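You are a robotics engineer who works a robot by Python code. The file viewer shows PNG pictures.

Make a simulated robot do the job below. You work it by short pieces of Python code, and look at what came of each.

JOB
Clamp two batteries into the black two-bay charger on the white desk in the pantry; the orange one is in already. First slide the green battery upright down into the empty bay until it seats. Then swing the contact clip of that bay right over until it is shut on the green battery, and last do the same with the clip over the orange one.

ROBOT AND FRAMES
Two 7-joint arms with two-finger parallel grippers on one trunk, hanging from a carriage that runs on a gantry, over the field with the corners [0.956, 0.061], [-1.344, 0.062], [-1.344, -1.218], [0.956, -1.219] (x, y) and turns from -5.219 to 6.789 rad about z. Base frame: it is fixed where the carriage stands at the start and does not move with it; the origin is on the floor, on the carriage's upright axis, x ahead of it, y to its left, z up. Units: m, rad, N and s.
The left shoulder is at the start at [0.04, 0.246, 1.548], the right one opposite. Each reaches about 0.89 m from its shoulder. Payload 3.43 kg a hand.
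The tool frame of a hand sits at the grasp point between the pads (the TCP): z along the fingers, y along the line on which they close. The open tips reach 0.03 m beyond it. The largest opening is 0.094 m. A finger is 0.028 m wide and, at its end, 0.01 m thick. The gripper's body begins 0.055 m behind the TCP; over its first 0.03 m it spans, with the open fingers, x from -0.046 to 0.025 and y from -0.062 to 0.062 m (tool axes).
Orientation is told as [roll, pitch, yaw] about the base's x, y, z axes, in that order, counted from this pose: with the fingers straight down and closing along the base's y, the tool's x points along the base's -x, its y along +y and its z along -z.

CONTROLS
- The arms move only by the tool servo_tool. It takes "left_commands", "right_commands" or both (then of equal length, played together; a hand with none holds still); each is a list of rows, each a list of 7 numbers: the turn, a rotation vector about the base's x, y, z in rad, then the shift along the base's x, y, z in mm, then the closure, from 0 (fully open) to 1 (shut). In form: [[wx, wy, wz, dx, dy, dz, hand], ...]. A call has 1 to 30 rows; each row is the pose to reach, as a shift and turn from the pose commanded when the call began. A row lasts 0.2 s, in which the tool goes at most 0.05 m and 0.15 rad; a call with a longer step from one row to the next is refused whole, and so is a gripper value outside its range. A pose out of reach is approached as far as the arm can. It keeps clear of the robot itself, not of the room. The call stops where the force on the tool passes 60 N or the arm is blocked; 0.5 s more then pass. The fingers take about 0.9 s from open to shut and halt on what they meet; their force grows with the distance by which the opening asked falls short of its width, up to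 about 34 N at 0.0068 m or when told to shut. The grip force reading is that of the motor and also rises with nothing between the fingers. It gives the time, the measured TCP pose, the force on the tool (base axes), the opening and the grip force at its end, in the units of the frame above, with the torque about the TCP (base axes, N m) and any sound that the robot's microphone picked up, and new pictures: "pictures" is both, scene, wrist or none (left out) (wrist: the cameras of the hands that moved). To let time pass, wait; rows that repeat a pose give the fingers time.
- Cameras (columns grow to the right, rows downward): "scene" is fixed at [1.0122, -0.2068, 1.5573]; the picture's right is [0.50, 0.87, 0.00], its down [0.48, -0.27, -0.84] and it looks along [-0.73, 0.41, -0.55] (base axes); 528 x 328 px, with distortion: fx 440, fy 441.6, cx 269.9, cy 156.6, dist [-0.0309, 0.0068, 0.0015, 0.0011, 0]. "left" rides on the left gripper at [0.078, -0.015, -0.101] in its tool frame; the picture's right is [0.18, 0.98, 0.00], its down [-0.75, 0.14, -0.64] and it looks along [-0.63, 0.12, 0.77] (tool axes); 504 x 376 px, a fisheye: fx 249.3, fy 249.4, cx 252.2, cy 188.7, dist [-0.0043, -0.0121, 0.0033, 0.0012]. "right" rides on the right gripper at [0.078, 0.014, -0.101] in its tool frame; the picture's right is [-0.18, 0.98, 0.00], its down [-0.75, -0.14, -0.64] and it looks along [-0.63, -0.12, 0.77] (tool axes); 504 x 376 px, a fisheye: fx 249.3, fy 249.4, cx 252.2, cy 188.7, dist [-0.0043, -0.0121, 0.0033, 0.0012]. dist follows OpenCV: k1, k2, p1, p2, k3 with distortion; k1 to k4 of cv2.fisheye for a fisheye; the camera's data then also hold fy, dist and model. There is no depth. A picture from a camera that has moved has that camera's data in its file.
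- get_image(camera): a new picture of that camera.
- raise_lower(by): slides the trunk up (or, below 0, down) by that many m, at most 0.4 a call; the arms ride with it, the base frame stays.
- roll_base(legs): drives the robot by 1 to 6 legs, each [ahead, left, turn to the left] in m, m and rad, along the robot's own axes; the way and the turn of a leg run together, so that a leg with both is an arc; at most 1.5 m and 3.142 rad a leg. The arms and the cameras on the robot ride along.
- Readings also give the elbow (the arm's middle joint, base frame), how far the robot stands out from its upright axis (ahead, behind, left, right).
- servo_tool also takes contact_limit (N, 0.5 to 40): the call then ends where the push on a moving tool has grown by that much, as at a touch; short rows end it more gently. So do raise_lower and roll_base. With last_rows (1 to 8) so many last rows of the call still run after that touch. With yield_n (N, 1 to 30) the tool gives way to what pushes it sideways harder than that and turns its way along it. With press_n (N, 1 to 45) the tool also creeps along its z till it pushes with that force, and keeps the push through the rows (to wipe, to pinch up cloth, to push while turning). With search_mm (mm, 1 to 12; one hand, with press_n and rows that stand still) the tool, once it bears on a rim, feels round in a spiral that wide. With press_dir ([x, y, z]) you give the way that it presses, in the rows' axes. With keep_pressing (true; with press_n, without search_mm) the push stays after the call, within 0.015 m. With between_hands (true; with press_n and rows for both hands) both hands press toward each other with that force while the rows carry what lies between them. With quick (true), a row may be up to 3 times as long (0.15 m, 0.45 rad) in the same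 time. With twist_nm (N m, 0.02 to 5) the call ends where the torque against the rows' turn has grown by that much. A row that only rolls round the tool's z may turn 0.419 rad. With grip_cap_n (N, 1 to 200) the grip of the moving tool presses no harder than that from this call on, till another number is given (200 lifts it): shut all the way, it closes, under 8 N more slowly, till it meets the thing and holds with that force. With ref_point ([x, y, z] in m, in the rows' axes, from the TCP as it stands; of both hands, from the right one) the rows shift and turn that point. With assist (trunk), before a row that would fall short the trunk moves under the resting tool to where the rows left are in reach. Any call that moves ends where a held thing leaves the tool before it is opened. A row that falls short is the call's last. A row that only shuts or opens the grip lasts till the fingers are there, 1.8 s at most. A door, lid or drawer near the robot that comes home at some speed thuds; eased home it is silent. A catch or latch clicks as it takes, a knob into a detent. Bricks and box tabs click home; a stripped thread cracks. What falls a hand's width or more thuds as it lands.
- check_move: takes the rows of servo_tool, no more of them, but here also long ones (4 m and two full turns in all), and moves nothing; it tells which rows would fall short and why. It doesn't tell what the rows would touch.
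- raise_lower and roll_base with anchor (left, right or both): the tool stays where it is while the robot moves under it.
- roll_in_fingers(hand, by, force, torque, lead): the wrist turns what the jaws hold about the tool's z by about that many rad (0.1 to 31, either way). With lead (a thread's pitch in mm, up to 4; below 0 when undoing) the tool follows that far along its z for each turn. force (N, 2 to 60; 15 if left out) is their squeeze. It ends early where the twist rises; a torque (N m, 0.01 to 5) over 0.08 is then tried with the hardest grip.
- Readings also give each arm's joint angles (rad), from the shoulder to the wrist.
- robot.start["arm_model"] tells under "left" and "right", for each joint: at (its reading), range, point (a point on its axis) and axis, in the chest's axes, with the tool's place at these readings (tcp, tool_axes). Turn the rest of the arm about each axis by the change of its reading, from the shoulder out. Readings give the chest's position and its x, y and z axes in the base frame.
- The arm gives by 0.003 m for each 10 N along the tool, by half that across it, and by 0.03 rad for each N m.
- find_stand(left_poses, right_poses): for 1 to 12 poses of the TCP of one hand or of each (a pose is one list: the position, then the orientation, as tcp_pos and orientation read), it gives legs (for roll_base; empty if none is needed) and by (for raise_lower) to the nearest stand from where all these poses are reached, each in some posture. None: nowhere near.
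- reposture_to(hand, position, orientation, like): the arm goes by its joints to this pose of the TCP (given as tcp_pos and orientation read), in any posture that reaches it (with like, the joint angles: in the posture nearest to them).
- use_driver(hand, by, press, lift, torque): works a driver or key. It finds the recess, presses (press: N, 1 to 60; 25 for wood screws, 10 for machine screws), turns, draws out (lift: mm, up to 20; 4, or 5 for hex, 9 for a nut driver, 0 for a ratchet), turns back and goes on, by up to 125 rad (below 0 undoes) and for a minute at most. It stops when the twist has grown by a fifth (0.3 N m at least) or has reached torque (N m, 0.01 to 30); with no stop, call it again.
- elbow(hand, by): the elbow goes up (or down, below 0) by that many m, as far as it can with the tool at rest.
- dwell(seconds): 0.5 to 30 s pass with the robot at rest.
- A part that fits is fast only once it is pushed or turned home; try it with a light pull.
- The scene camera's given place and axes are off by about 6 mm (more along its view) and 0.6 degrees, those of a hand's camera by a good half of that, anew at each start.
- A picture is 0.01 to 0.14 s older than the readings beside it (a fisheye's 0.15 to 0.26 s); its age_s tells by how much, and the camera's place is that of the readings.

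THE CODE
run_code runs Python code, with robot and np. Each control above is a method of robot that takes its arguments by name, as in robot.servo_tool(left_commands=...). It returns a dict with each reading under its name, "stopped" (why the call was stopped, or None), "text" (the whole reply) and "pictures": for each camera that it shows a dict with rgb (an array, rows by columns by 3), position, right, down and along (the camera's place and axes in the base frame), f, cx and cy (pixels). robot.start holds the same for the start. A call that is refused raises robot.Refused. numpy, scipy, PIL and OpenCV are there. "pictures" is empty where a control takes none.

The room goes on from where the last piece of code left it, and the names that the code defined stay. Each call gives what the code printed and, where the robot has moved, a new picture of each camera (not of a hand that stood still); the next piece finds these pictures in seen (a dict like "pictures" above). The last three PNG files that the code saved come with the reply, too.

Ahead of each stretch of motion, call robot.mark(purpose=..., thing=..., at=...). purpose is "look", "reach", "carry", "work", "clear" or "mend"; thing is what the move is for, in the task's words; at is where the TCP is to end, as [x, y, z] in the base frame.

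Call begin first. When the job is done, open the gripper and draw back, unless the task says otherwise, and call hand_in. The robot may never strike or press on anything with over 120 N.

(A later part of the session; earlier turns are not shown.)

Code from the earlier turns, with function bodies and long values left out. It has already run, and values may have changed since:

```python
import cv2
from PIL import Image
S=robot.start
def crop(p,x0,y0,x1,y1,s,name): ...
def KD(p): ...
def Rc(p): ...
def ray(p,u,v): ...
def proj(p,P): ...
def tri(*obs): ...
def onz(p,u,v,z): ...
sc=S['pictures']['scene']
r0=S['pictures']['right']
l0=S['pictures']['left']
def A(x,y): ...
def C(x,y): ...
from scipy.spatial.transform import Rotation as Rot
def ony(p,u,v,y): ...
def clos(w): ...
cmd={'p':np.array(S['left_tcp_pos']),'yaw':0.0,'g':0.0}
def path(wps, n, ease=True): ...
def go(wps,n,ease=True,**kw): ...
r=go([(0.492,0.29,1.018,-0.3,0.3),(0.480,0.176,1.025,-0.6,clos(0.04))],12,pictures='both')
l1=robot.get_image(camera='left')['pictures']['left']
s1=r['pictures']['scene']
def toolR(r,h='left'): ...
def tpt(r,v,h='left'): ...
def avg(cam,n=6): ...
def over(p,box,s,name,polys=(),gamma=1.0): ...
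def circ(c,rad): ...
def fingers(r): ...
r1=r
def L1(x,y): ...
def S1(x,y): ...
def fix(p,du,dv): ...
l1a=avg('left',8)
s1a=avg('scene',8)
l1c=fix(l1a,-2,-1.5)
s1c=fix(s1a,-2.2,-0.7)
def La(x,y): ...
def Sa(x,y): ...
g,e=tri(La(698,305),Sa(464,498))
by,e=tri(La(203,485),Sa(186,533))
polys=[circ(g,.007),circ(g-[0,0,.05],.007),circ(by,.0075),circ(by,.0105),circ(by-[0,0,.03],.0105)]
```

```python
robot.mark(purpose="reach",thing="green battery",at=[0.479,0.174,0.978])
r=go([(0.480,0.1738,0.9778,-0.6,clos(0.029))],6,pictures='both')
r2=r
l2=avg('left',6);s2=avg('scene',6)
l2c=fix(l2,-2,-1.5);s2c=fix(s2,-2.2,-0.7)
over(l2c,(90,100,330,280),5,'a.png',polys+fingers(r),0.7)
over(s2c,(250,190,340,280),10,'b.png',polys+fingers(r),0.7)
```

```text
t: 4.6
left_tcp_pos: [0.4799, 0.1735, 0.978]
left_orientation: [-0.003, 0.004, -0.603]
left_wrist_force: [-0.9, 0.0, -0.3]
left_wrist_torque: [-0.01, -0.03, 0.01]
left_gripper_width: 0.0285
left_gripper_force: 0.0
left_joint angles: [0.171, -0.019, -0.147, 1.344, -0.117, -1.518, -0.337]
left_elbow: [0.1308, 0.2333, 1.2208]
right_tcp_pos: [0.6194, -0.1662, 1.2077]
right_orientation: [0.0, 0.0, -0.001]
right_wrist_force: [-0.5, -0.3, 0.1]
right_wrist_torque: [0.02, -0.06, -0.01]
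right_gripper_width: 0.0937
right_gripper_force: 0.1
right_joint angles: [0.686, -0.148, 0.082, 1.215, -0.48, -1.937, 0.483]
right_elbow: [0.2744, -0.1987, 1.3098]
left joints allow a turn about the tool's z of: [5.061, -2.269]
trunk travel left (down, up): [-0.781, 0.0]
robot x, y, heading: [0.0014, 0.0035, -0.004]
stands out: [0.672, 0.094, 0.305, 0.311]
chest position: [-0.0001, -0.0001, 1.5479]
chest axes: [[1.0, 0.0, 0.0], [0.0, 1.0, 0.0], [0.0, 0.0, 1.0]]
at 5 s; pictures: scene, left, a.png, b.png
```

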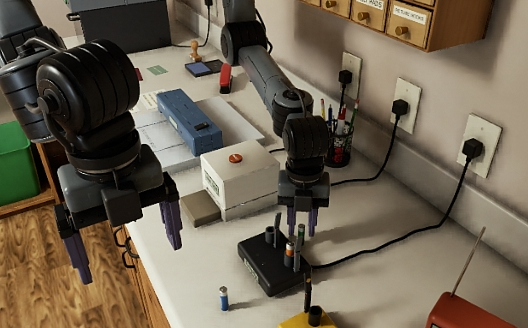

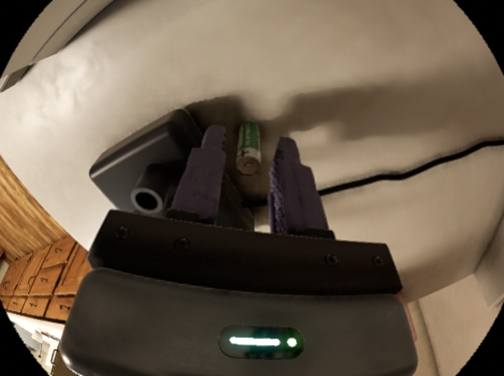

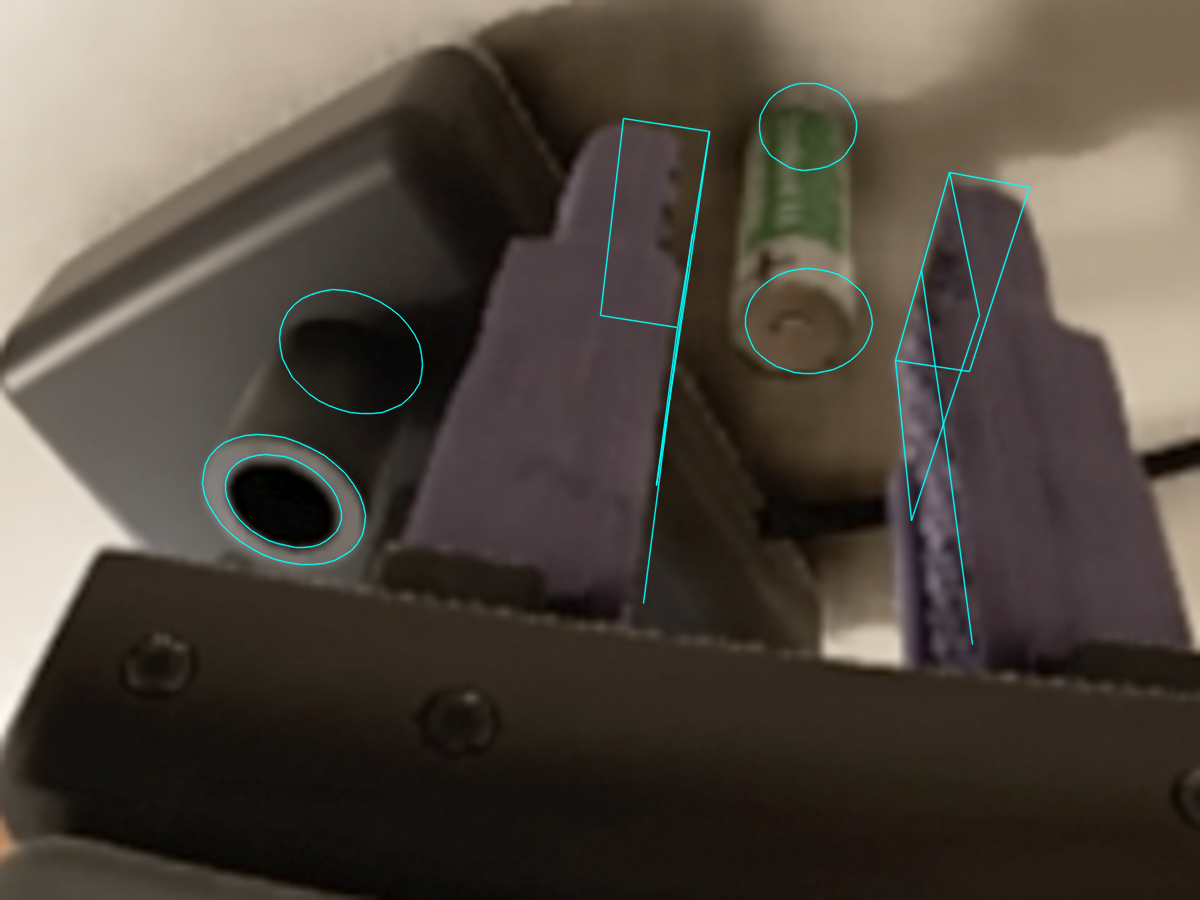

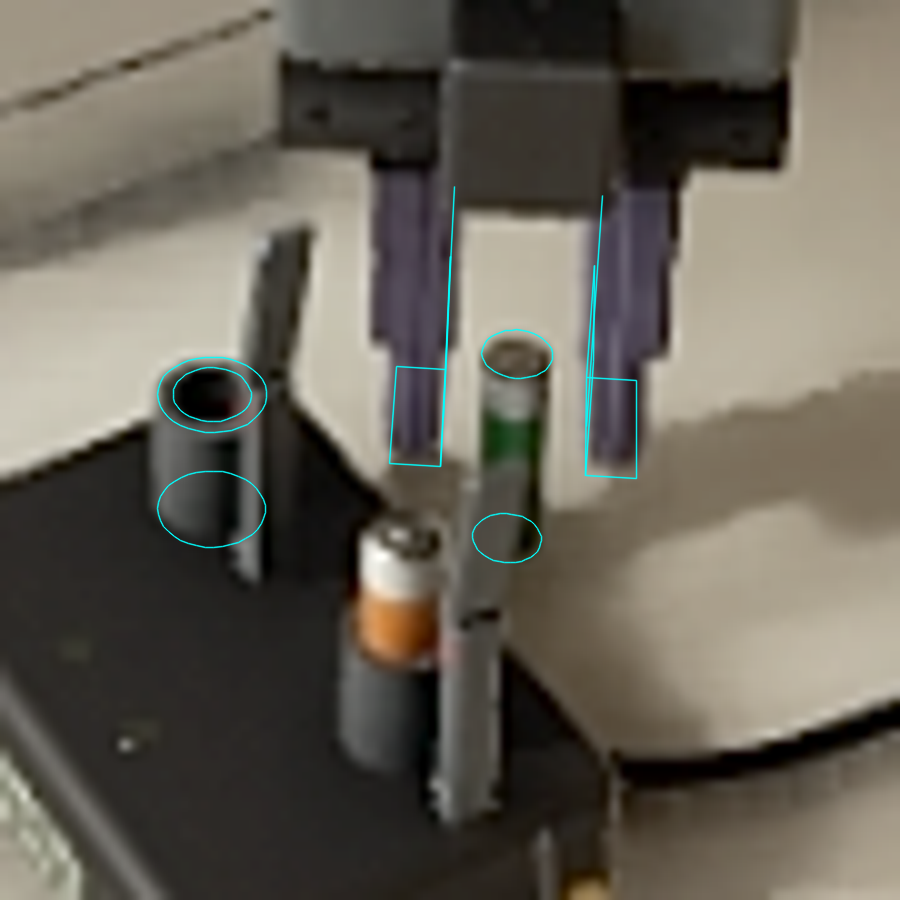

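```python
for rr,pp in ((S,l0),(r1,l1),(r1,l1a),(r2,l2),(r2,r2['pictures']['left'])):
    print(toolR(rr).T@(pp['position']-np.array(rr['left_tcp_pos'])), (Rc(pp)@toolR(rr))[2])
robot.mark(purpose="reach",thing="green battery",at=[0.479,0.174,0.978])
r=robot.servo_tool(left_commands=[[0,0,0,0,0,0,1.0]],pictures='both');cmd['g']=1.0
print(r['text'])
r3=r;l3=avg('left',6)
over(l3,(170,100,330,220),7,'a.png',[],0.7)
```

```text
[ 0.0783715  -0.01455657 -0.10042168] [-0.63072852  0.11986016  0.76666965]
[ 0.07889836 -0.01378852 -0.09975002] [-0.63156901  0.11910413  0.76609002]
[ 0.07889836 -0.01378852 -0.09975002] [-0.63156901  0.11910413  0.76609002]
[ 0.07789692 -0.0154151  -0.10014342] [-0.63120606  0.12034281  0.76622374]
[ 0.07789692 -0.0154151  -0.10014342] [-0.63120606  0.12034281  0.76622374]
t: 5.2
left_tcp_pos: [0.4798, 0.1736, 0.978]
left_orientation: [-0.003, 0.004, -0.603]
left_wrist_force: [-0.8, -0.1, -0.3]
left_mean force: [0.02, 0.18, 0.56]
left_wrist_torque: [0.02, -0.01, 0.01]
left_gripper_width: 0.0126
left_gripper_force: 34.3
left_joint angles: [0.171, -0.019, -0.147, 1.344, -0.119, -1.518, -0.337]
left_elbow: [0.1308, 0.2333, 1.2208]
right_tcp_pos: [0.6194, -0.1662, 1.2077]
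right_orientation: [0.0, 0.0, -0.001]
right_wrist_force: [0.8, 0.9, -0.3]
right_mean force: [0.01, -0.03, -0.1]
right_wrist_torque: [0.02, 0.04, -0.01]
right_gripper_width: 0.0937
right_gripper_force: 0.1
right_joint angles: [0.686, -0.148, 0.082, 1.215, -0.48, -1.937, 0.483]
right_elbow: [0.2744, -0.1987, 1.3098]
left joints allow a turn about the tool's z of: [5.061, -2.269]
trunk travel left (down, up): [-0.781, 0.0]
robot x, y, heading: [0.0014, 0.0035, -0.004]
stands out: [0.672, 0.094, 0.305, 0.311]
chest position: [-0.0001, -0.0001, 1.5479]
chest axes: [[1.0, 0.0, 0.0], [0.0, 1.0, 0.0], [0.0, 0.0, 1.0]]
at 5 s; pictures: scene, left, a.png
```

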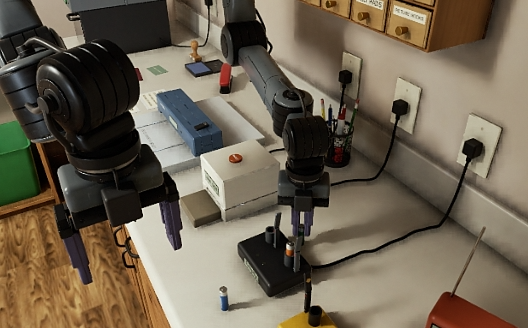

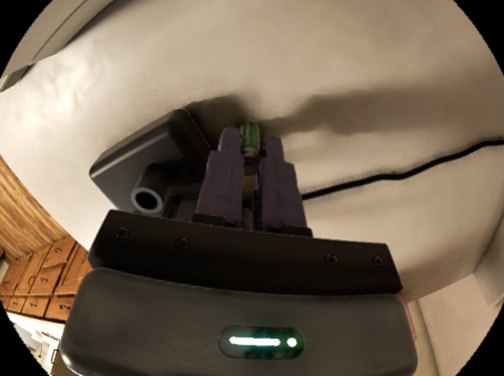

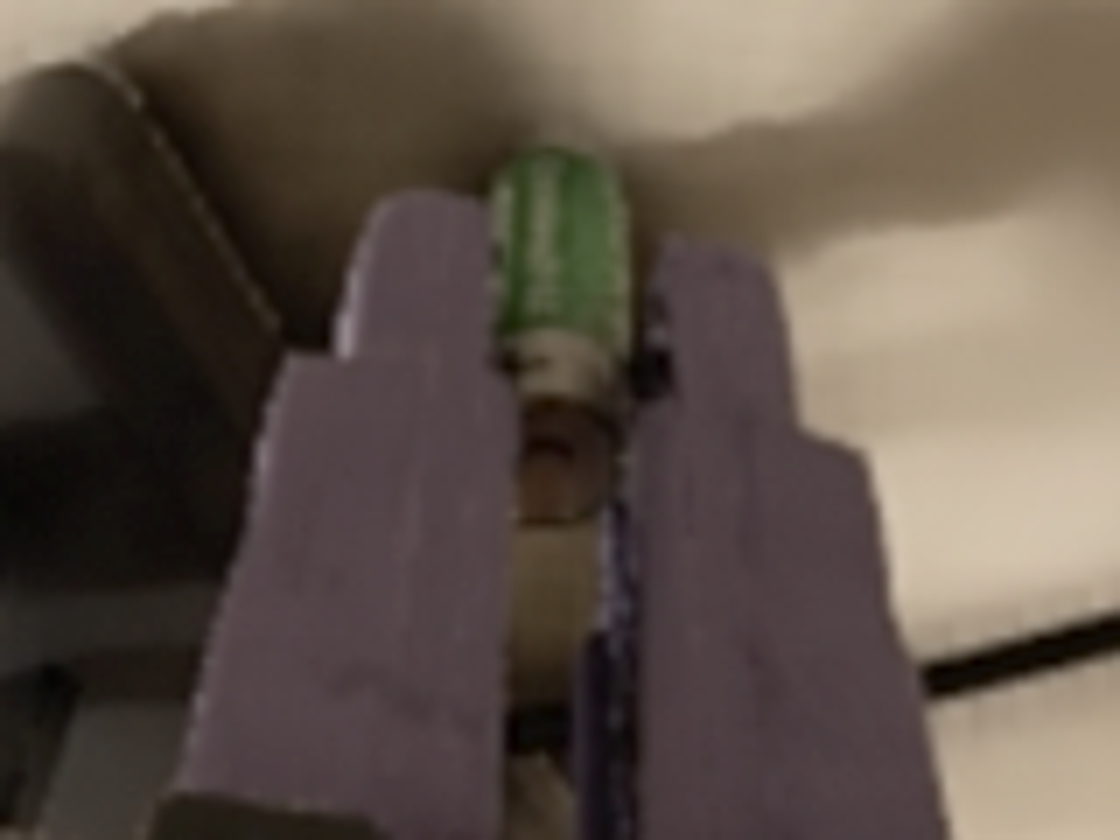

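```python
robot.mark(purpose="carry",thing="green battery",at=[0.469,0.110,1.047])
r=go([(0.479,0.1738,1.005,-0.55,1),(0.472,0.164,1.04,-0.25,1),(0.467,0.138,1.055,-0.03,1),(0.4685,0.110,1.048,0,1)],12,pictures='both')
r4=r;l4=avg('left',6);s4=avg('scene',6)
l4c=fix(l4,-2,-1.5);s4c=fix(s4,-2.2,-0.7)
over(l4c,(170,80,330,220),7,'a.png',[],0.6)
over(s4c,(240,180,320,270),11,'b.png',[],0.6)
over(l4c,(170,80,330,220),7,'c.png',polys,0.6)
```

```text
Traceback (most recent call last):
  File "code10", line 3, in <module>
    r=go([(0.479,0.1738,1.005,-0.55,1),(0.472,0.164,1.04,-0.25,1),(0.467,0.138,1.055,-0.03,1),(0.4685,0.110,1.048,0,1)],12,pictures='both')
  File "code4", line 21, in go
    r=robot.servo_tool(left_commands=rows,**kw)
Refused: row 6 steps farther than a row can; nothing moved
at 5 s; pictures: scene
```

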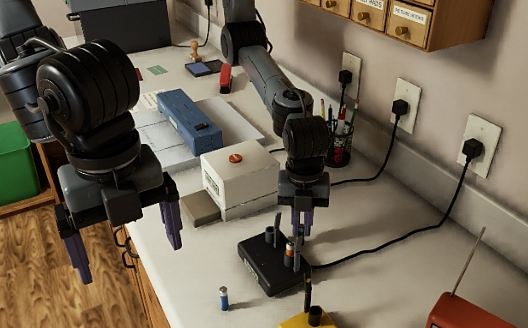

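```python
wp=[(0.479,0.1738,1.005,-0.51,1),(0.472,0.164,1.04,-0.25,1),(0.467,0.138,1.055,-0.04,1),(0.4685,0.110,1.048,0,1)]
print(np.abs(np.diff(np.array(path(wp,13)[0])[:,2])).max())
robot.mark(purpose="carry",thing="green battery",at=[0.469,0.110,1.047])
r=go(wp,13,pictures='both')
r4=r;l4=avg('left',6);s4=avg('scene',6)
l4c=fix(l4,-2,-1.5);s4c=fix(s4,-2.2,-0.7)
over(l4c,(170,80,330,220),7,'a.png',[],0.6)
over(s4c,(240,180,320,270),11,'b.png',[],0.6)
over(l4c,(170,80,330,220),7,'c.png',polys,0.6)
```

```text
0.11724159961370512
t: 8.1
left_tcp_pos: [0.4687, 0.1106, 1.0496]
left_orientation: [0.005, -0.004, -0.004]
left_wrist_force: [-0.5, 0.2, -0.9]
left_wrist_torque: [0.01, -0.02, 0.0]
left_gripper_width: 0.0126
left_gripper_force: 34.2
left_joint angles: [0.168, -0.031, -0.361, 1.543, 0.187, -1.712, 0.171]
left_elbow: [0.1245, 0.2224, 1.2177]
right_tcp_pos: [0.6194, -0.1662, 1.2077]
right_orientation: [0.0, 0.0, -0.001]
right_wrist_force: [-0.1, -0.3, 0.3]
right_wrist_torque: [-0.01, 0.02, -0.04]
right_gripper_width: 0.0937
right_gripper_force: 0.0
right_joint angles: [0.686, -0.148, 0.08, 1.215, -0.48, -1.937, 0.483]
right_elbow: [0.2744, -0.1987, 1.3098]
left joints allow a turn about the tool's z of: [3.316, -3.665]
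trunk travel left (down, up): [-0.781, 0.0]
robot x, y, heading: [0.0014, 0.0035, -0.004]
stands out: [0.672, 0.094, 0.307, 0.311]
chest position: [-0.0001, -0.0001, 1.5479]
chest axes: [[1.0, 0.0, 0.0], [0.0, 1.0, 0.0], [0.0, 0.0, 1.0]]
at 8 s; pictures: scene, left, a.png, b.png, c.png
```

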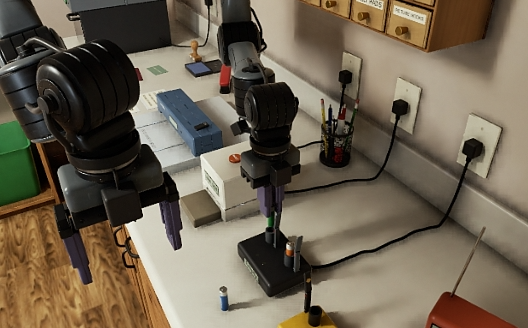

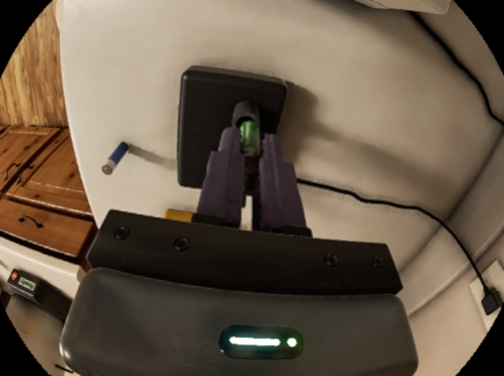

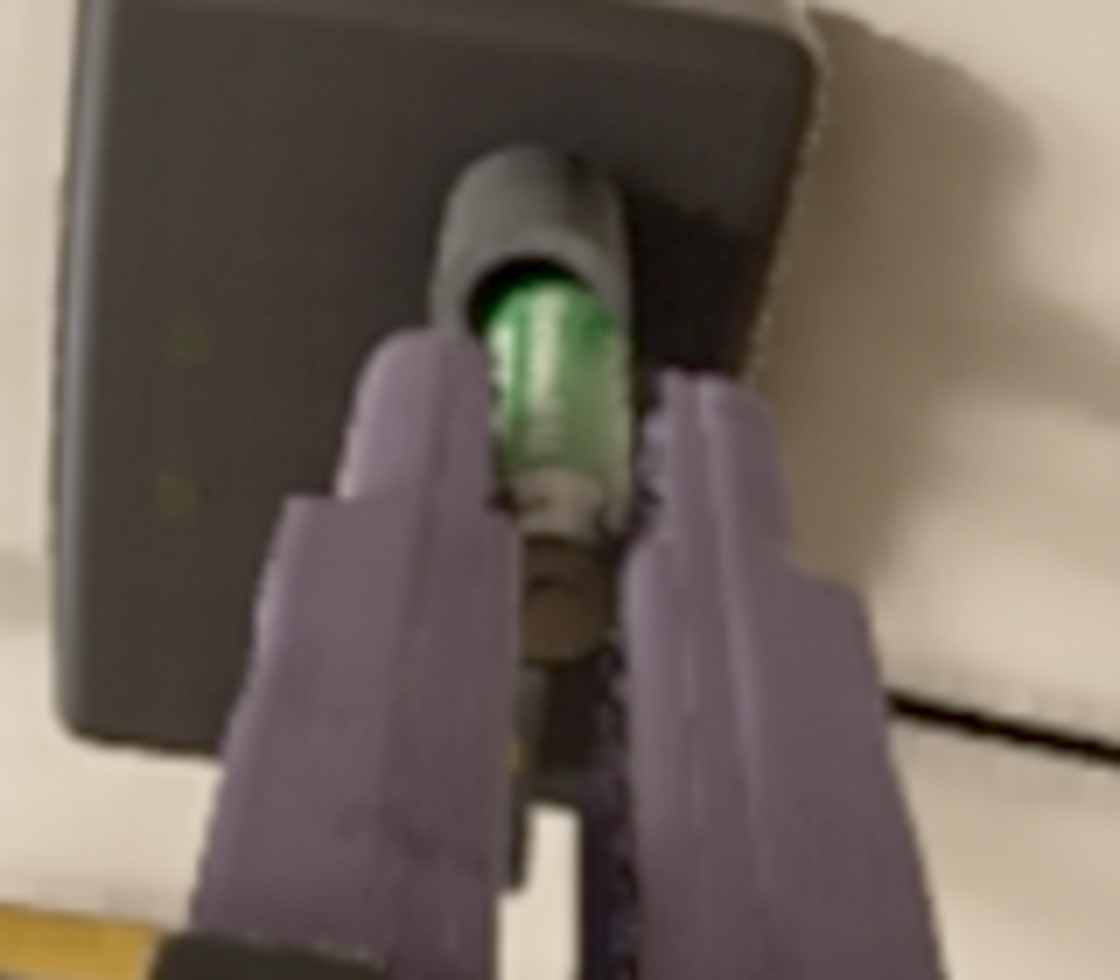

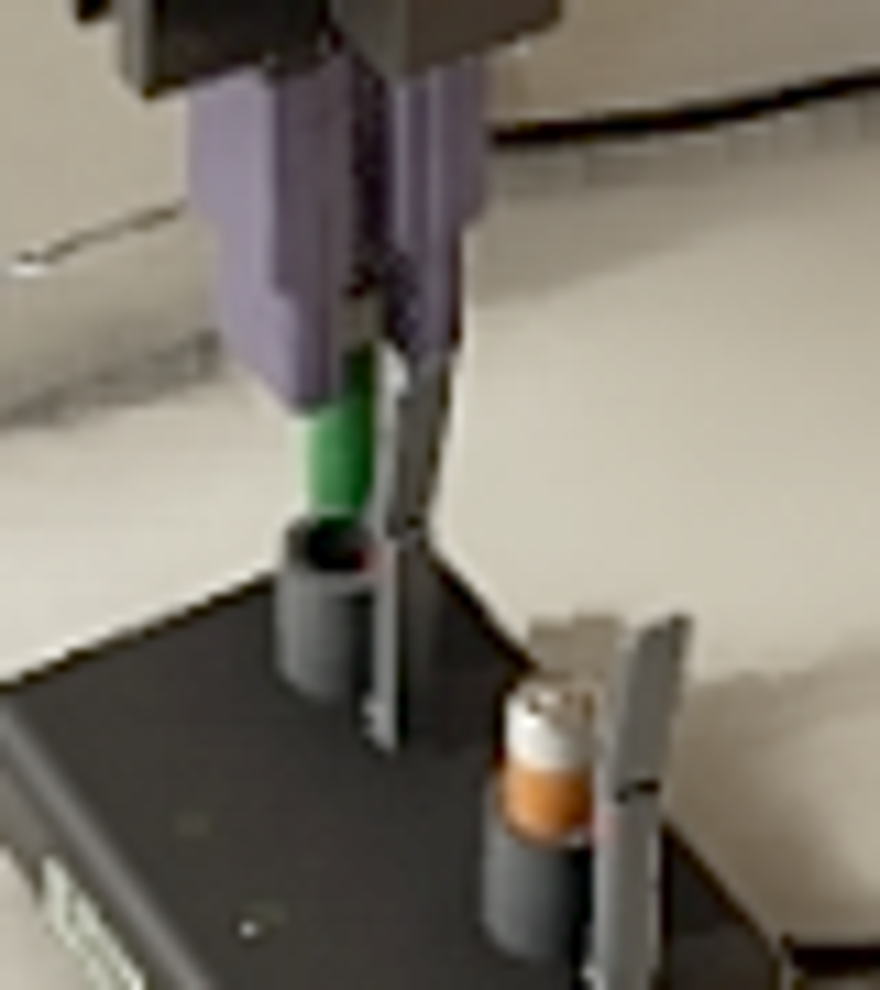

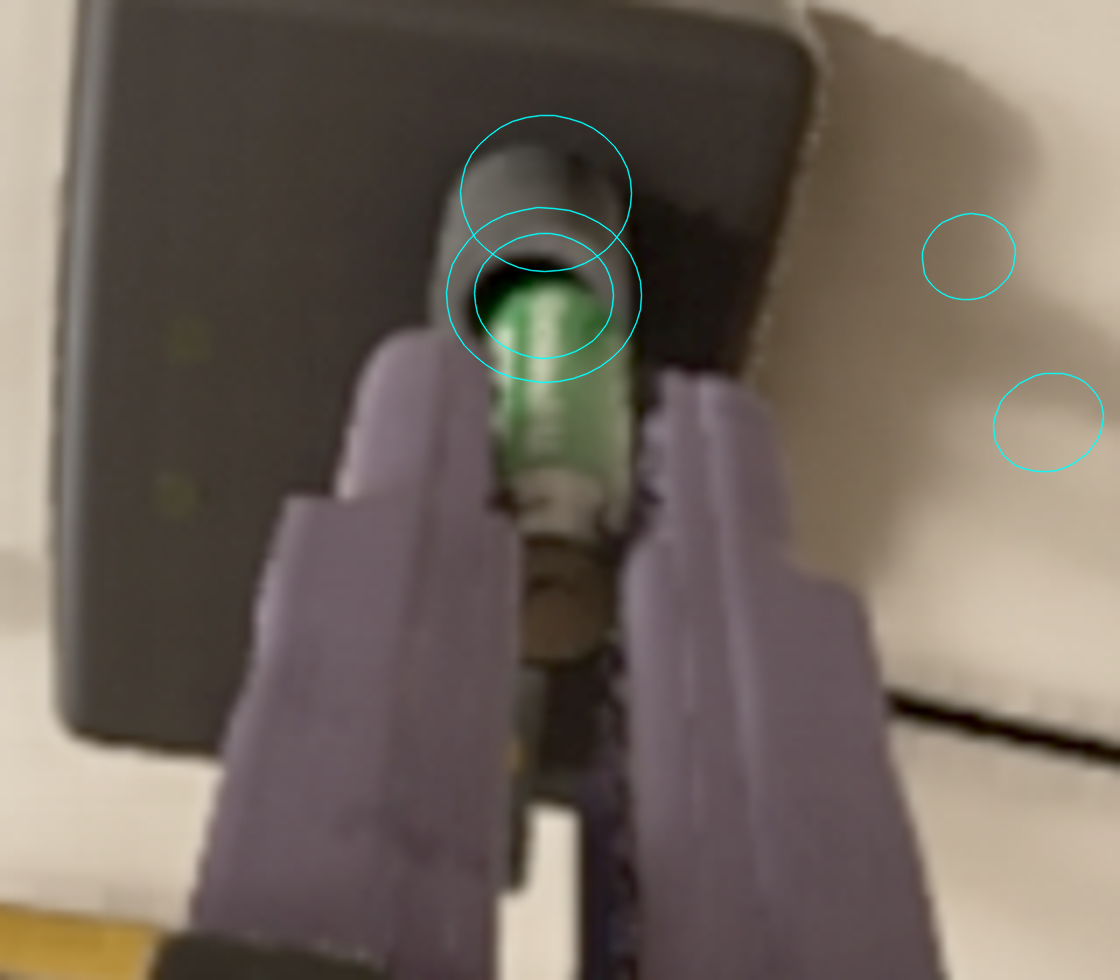

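```python
from scipy.optimize import least_squares
def px(box,s,x,y): return (box[0]+x/s-.5,box[1]+y/s-.5)
def darkc(p,u,v,rad=11):
    g_=p['rgb'].astype(float).mean(2);Y,X=np.mgrid[:g_.shape[0],:g_.shape[1]]
    m=np.hypot(X-u,Y-v)<rad; w=np.clip(35-g_,0,22)*m
    return (w*X).sum()/w.sum(),(w*Y).sum()/w.sum()
print(px((135,90),9,262,638),darkc(l1a,*px((135,90),9,262,638),10))
print(px((90,100),5,283,505),darkc(l2,*px((90,100),5,283,505),12))
over(l4,(90,130,150,190),14,'a.png',[],0.7)
over(l4,(220,95,280,185),12,'b.png',[],0.6)
over(l2,(220,95,280,185),12,'c.png',[],0.6)
```

```text
(163.61111111111111, 160.38888888888889) (np.float64(163.64681933842238), np.float64(160.55725190839695))
(146.1, 200.5) (np.float64(146.11916510691395), np.float64(200.6063751347059))
at 8 s; pictures: a.png, b.png, c.png
```

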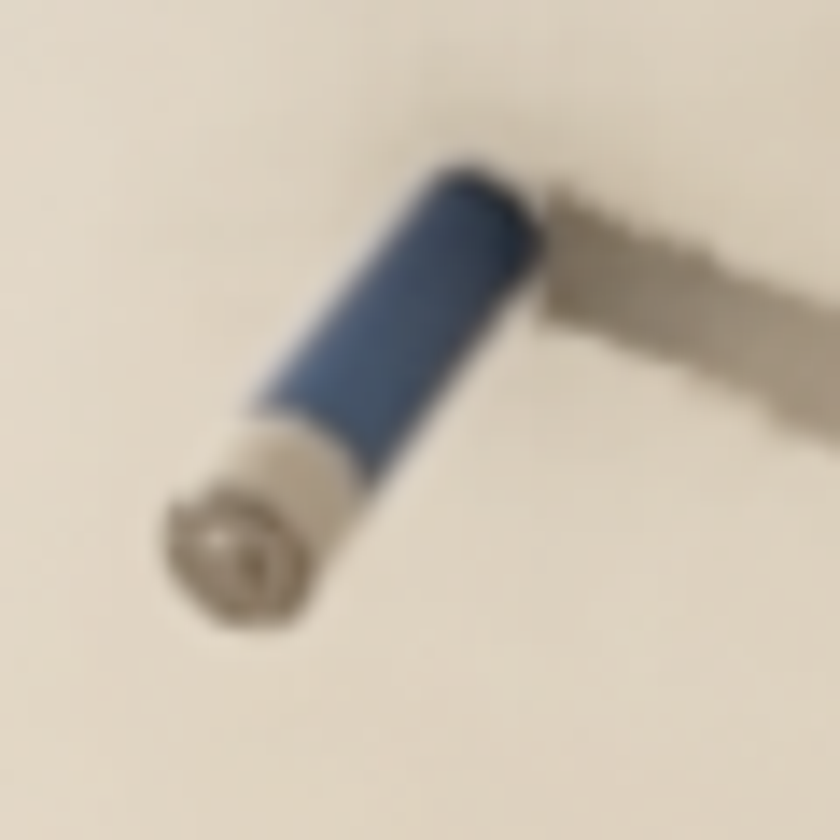

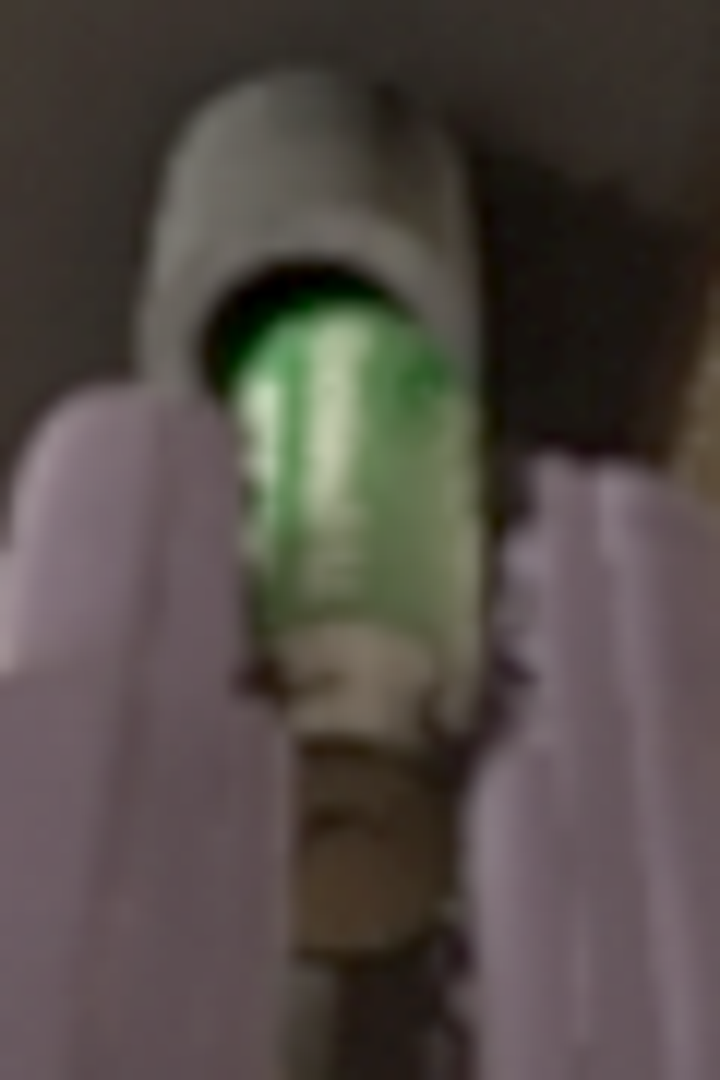

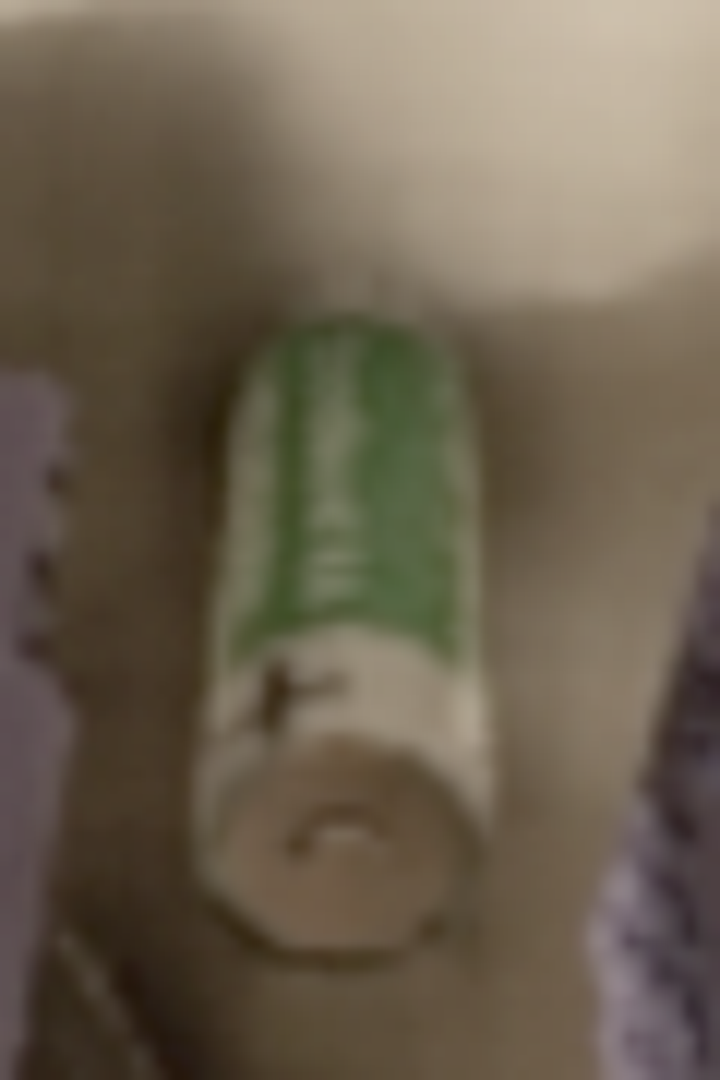

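```python
def adj(p,d):
    q=dict(p);R=Rc(p);R2=Rot.from_rotvec(d[3:]).as_matrix()@R
    q['position']=p['position']+R.T@d[:3];q['right'],q['down'],q['along']=R2;return q
B=(220,95)
obs=[('L',l1,'bay',(163.65,160.5)),('L',l2,'bay',(146.1,200.6)),('L',l4,'bay',px(B,12,312,370)),('S',sc,'bay',px((250,200),11,227,322)),
('L',l1,'g',px((135,90),9,1001,383)),('L',l2,'g',px(B,12,342,848)),('S',sc,'g',px((250,200),11,566,284)),
('L',l1,'gb',px((135,90),9,1015,170)),('L',l2,'gb',px(B,12,352,420)),('L',l0,'gb',px((0,30),5,84,226)),
('L',l1,'led1',px((135,90),9,150,805)),('L',l4,'led1',px((170,80),7,185,342)),('S',sc,'led1',px((250,200),11,80,603)),
('L',l4,'led2',px((170,80),7,177,495)),('S',sc,'led2',px((250,200),11,152,697)),
('L',l4,'blue',px((90,130),14,240,558)),('S',sc,'blue',A(163,692)[1:]),('R',r0,'blue',C(220,53)[1:]),
('S',sc,'or',px((250,200),11,440,483)),('R',r0,'or',C(788,87)[1:]),
('S',sc,'hO',px((250,200),11,493,608)),('R',r0,'hO',C(760,168)[1:]),
('S',sc,'tO',px((240,180),11,663,627)),('R',r0,'tO',C(898,232)[1:]),
('S',sc,'held',px((240,180),11,345,495)),
('S',sc,'tips1',px((250,200),11,585,158)),('S',sc,'tips2',px((250,190),10,513,428))]
names=['bay','g','led1','led2','blue','or','hO','tO']
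P0=np.array([by,g,[.492,.068,.95],[.52,.068,.95],[.543,-.029,.965],[.54,.11,1.0],[.56,.1,1],[.566,.106,1.04]])
def T(p):
    M=np.eye(4);M[:3,:3]=Rc(p).T;M[:3,3]=p['position'];return M
M43=T(l4)@np.linalg.inv(T(l3))
def tcp_of(p,r): return p['position']-toolR(r)@np.array([.0783,-.0146,-.1003])
def unpack(x):
    D={'L':x[:6],'S':x[6:12],'R':x[12:18]};P=dict(zip(names,x[19:].reshape(-1,3)))
    P['gb']=P['g']-[0,0,x[18]];P['held']=(M43@np.r_[P['gb'],1])[:3]
    P['tips1']=tcp_of(l1,r1)-[0,0,.03];P['tips2']=tcp_of(l2,r2)-[0,0,.03]
    return D,P
def res(x):
    D,P=unpack(x);o=[]
    for c,p,n,uv in obs:
        s=0.4 if c=='S' else 0.7
        if n.startswith('tips') or p is l0: s=1.0
        o+=list((proj(adj(p,D[c]),P[n])[0]-uv)/s)
    for c,k in(('L',.55),('R',.55),('S',1)): o+=list(D[c][:3]/(.004*k))+list(D[c][3:]/(.007*k))
    o+=[(x[18]-.049)/.002,(P['blue'][2]-P['g'][2])/.0005,(P['led1'][2]-P['led2'][2])/.0003]
    return np.array(o)
sol=least_squares(res,np.r_[np.zeros(18),.049,P0.ravel()],x_scale=.001)
D,P=unpack(sol.x);np.set_printoptions(precision=4,suppress=True)
print(D,sol.x[18]);[print(k,v) for k,v in P.items()];print(sol.fun[:2*len(obs)].reshape(-1,2).round(1).tolist())
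print('offset',P['bay']-P['held'],'tcp',tcp_of(l4,r4), 'tilt',M43[:3,2])
sC=adj(sc,D['S'])
print('hG',onz(sC,*px((250,200),11,262,338),P['hO'][2]),'tG',onz(sC,*px((250,200),11,318,143),P['tO'][2]))
```

```text
{'L': array([ 0.0038,  0.0005, -0.004 ,  0.0007,  0.0024,  0.0034]), 'S': array([ 0.0019, -0.0004, -0.0014,  0.0015, -0.0046, -0.0002]), 'R': array([ 0.0008,  0.0001,  0.0014,  0.001 ,  0.0007, -0.0005])} 0.0483190550834003
bay [0.4697 0.1105 0.9765]
g [0.48   0.1744 0.9638]
led1 [0.4925 0.0681 0.9498]
led2 [0.5168 0.0681 0.9498]
blue [ 0.5443 -0.0257  0.9638]
or [0.5397 0.1094 0.9987]
hO [0.5617 0.1058 0.9918]
tO [0.568  0.1108 1.0381]
gb [0.48   0.1744 0.9155]
held [0.4678 0.1132 0.9858]
tips1 [0.4786 0.1774 0.995 ]
tips2 [0.4798 0.1726 0.9478]
[[-1.2, 1.6], [0.7, -0.6], [0.6, -0.9], [0.5, 0.2], [-1.6, 0.8], [1.0, 0.2], [-0.2, 0.9], [-1.6, 0.6], [1.4, -1.6], [-0.3, -0.5], [-0.5, 1.0], [0.7, -0.7], [0.2, 0.3], [0.3, 0.1], [-0.3, 0.1], [-0.0, 0.0], [-0.4, 0.2], [0.7, -0.0], [0.1, -0.2], [-0.4, 0.1], [0.1, -0.1], [-0.2, 0.0], [0.0, -0.1], [-0.2, 0.0], [0.6, -0.8], [-0.3, -1.1], [-1.1, -0.4]]
offset [ 0.0019 -0.0027 -0.0093] tcp [0.4683 0.1119 1.0483] tilt [-0.0064 -0.0046  1.    ]
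hG [0.49   0.1051 0.9918] tG [0.4976 0.111  1.0381]
at 8 s; pictures: none, as the robot has not moved
```

```python
robot.mark(purpose="carry",thing="green battery into the empty bay",at=[0.470,0.109,1.013])
rows=[[0,0,0,1.0,-1.4,-1.5,1],[0,0,0,1.8,-2.5,-4,1]]+[[0,0,0,1.8,-2.5,-z,1] for z in (6.5,9,11.5,14.5,18,22,26,30,33,35,36.5,38)]
r=robot.servo_tool(left_commands=rows,contact_limit=5,pictures='both');print(r['text'])
r5=r;l5=avg('left',6);s5=avg('scene',6)
print(tcp_of(l5,r5))
over(l5,(170,80,330,220),7,'a.png',[],0.6)
over(s5,(240,180,320,270),11,'b.png',[],0.6)
```

```text
t: 11.6
left_tcp_pos: [0.4694, 0.1073, 1.0125]
left_orientation: [0.003, -0.002, -0.004]
left_wrist_force: [0.1, 0.1, 0.0]
left_wrist_torque: [0.0, 0.04, -0.01]
left_gripper_width: 0.0126
left_gripper_force: 34.3
left_joint angles: [0.169, -0.052, -0.346, 1.433, 0.18, -1.611, 0.164]
left_elbow: [0.1234, 0.2169, 1.2176]
right_tcp_pos: [0.6194, -0.1663, 1.2076]
right_orientation: [0.0, 0.0, -0.001]
right_wrist_force: [-0.2, 0.0, -0.1]
right_wrist_torque: [0.02, -0.04, -0.01]
right_gripper_width: 0.0937
right_gripper_force: 0.0
right_joint angles: [0.686, -0.148, 0.082, 1.215, -0.48, -1.937, 0.483]
right_elbow: [0.2744, -0.1987, 1.3098]
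left joints allow a turn about the tool's z of: [4.712, -2.269]
trunk travel left (down, up): [-0.781, 0.0]
robot x, y, heading: [0.0014, 0.0035, -0.004]
stands out: [0.672, 0.094, 0.306, 0.311]
chest position: [-0.0001, -0.0001, 1.5478]
chest axes: [[1.0, 0.0, 0.0], [0.0, 1.0, 0.0], [0.0, 0.0, 1.0]]
stopped in row 14 (left hand): the force on the tool changed by as much as was asked; the commanded pose now lies on the row's line, as far along as the tool got
[0.4712 0.1087 1.0138]
at 12 s; pictures: scene, left, a.png, b.png
```

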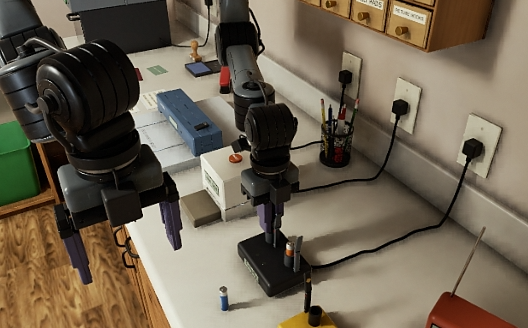

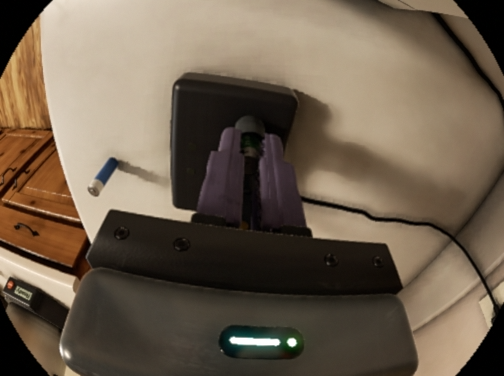

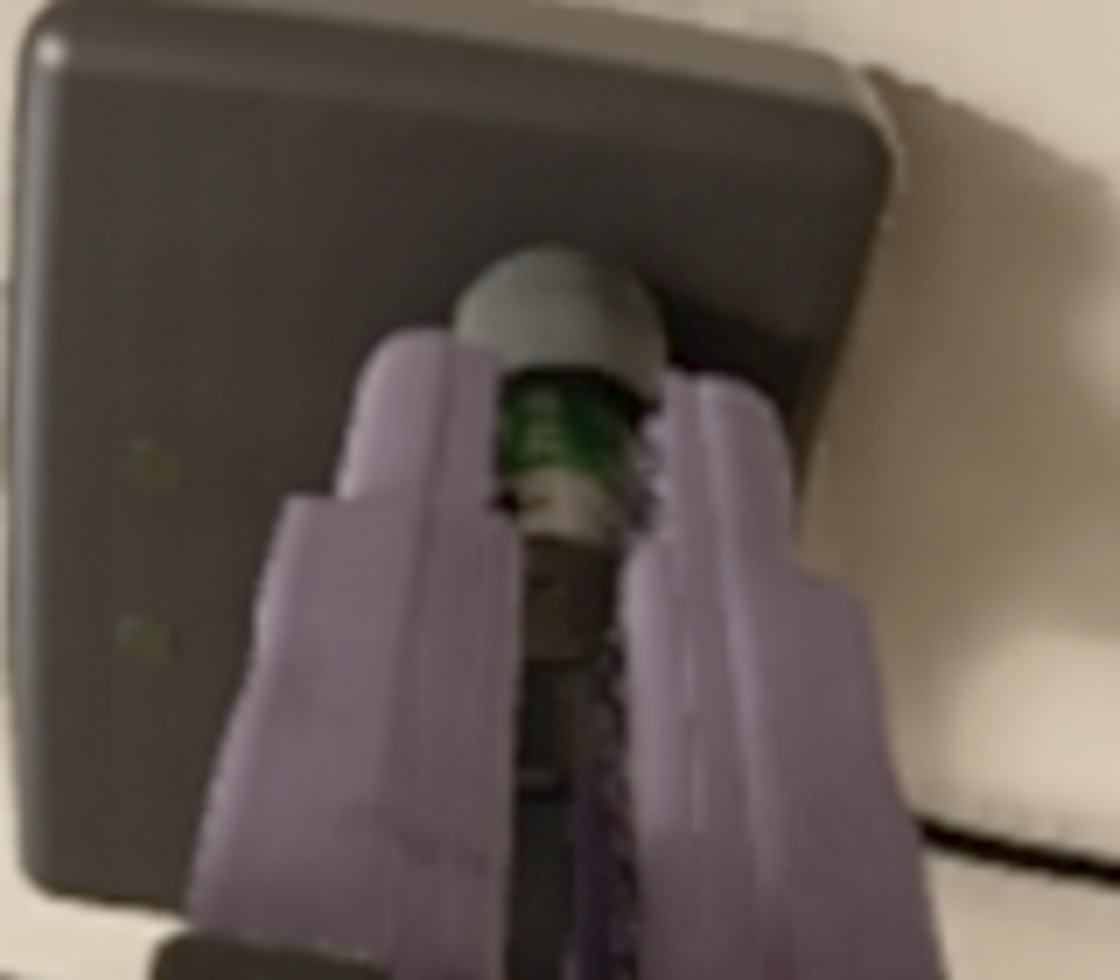

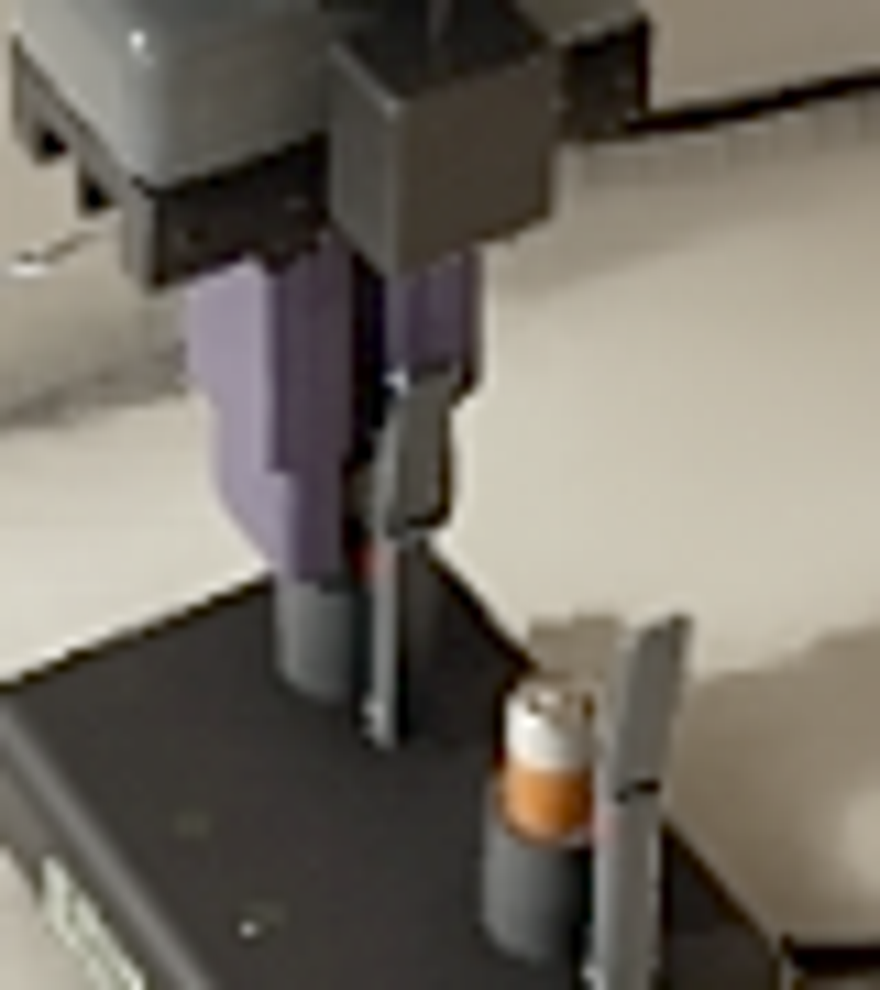

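```python
cmd['p']=np.array([0.4703,0.1078,1.0128])
robot.mark(purpose="clear",thing="green battery",at=[0.470,0.108,1.013])
r=robot.servo_tool(left_commands=[[0,0,0,0,0,0,clos(0.028)]]);cmd['g']=clos(0.028)
print(r['left_gripper_width'],r['stopped'])
assert r['left_gripper_width']>0.022
robot.mark(purpose="reach",thing="contact clip of the green battery's bay",at=[0.519,0.110,1.056])
r=go([(0.4698,0.108,1.042,0,clos(0.028)),(0.472,0.109,1.071,0,clos(0.022)),(0.488,0.1095,1.083,0,0.9),(0.508,0.1095,1.083,0,1),(0.519,0.1095,1.073,0,1),(0.519,0.1095,1.056,0,1)],15,pictures='both')
r6=r;l6=avg('left',6);s6=avg('scene',6)
print(tcp_of(l6,r6))
over(adj(l6,D['L']),(170,30,330,190),7,'a.png',[circ([*P['bay'][:2],P['or'][2]],.007)],0.6)
over(s6,(245,180,325,270),11,'b.png',[],0.6)
```

```text
0.0284 None
t: 15.8
left_tcp_pos: [0.5198, 0.1082, 1.0563]
left_orientation: [0.002, -0.004, 0.003]
left_wrist_force: [1.5, 0.5, -0.4]
left_wrist_torque: [0.01, 0.01, 0.0]
left_gripper_width: 0.0
left_gripper_force: 26.9
left_joint angles: [0.311, -0.079, -0.311, 1.365, 0.171, -1.684, 0.152]
left_elbow: [0.1722, 0.2102, 1.2366]
right_tcp_pos: [0.6195, -0.1662, 1.2077]
right_orientation: [0.0, 0.0, -0.001]
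right_wrist_force: [-0.1, -0.3, -0.7]
right_wrist_torque: [-0.03, -0.03, 0.0]
right_gripper_width: 0.0937
right_gripper_force: 0.0
right_joint angles: [0.686, -0.148, 0.082, 1.215, -0.48, -1.937, 0.483]
right_elbow: [0.2744, -0.1987, 1.3098]
left joints allow a turn about the tool's z of: [4.538, -4.014]
trunk travel left (down, up): [-0.781, 0.0]
robot x, y, heading: [0.0014, 0.0035, -0.004]
stands out: [0.672, 0.094, 0.308, 0.311]
chest position: [-0.0001, -0.0001, 1.5479]
chest axes: [[1.0, 0.0, 0.0], [0.0, 1.0, 0.0], [0.0, 0.0, 1.0]]
[0.5191 0.1094 1.0566]
at 16 s; pictures: scene, left, a.png, b.png
```

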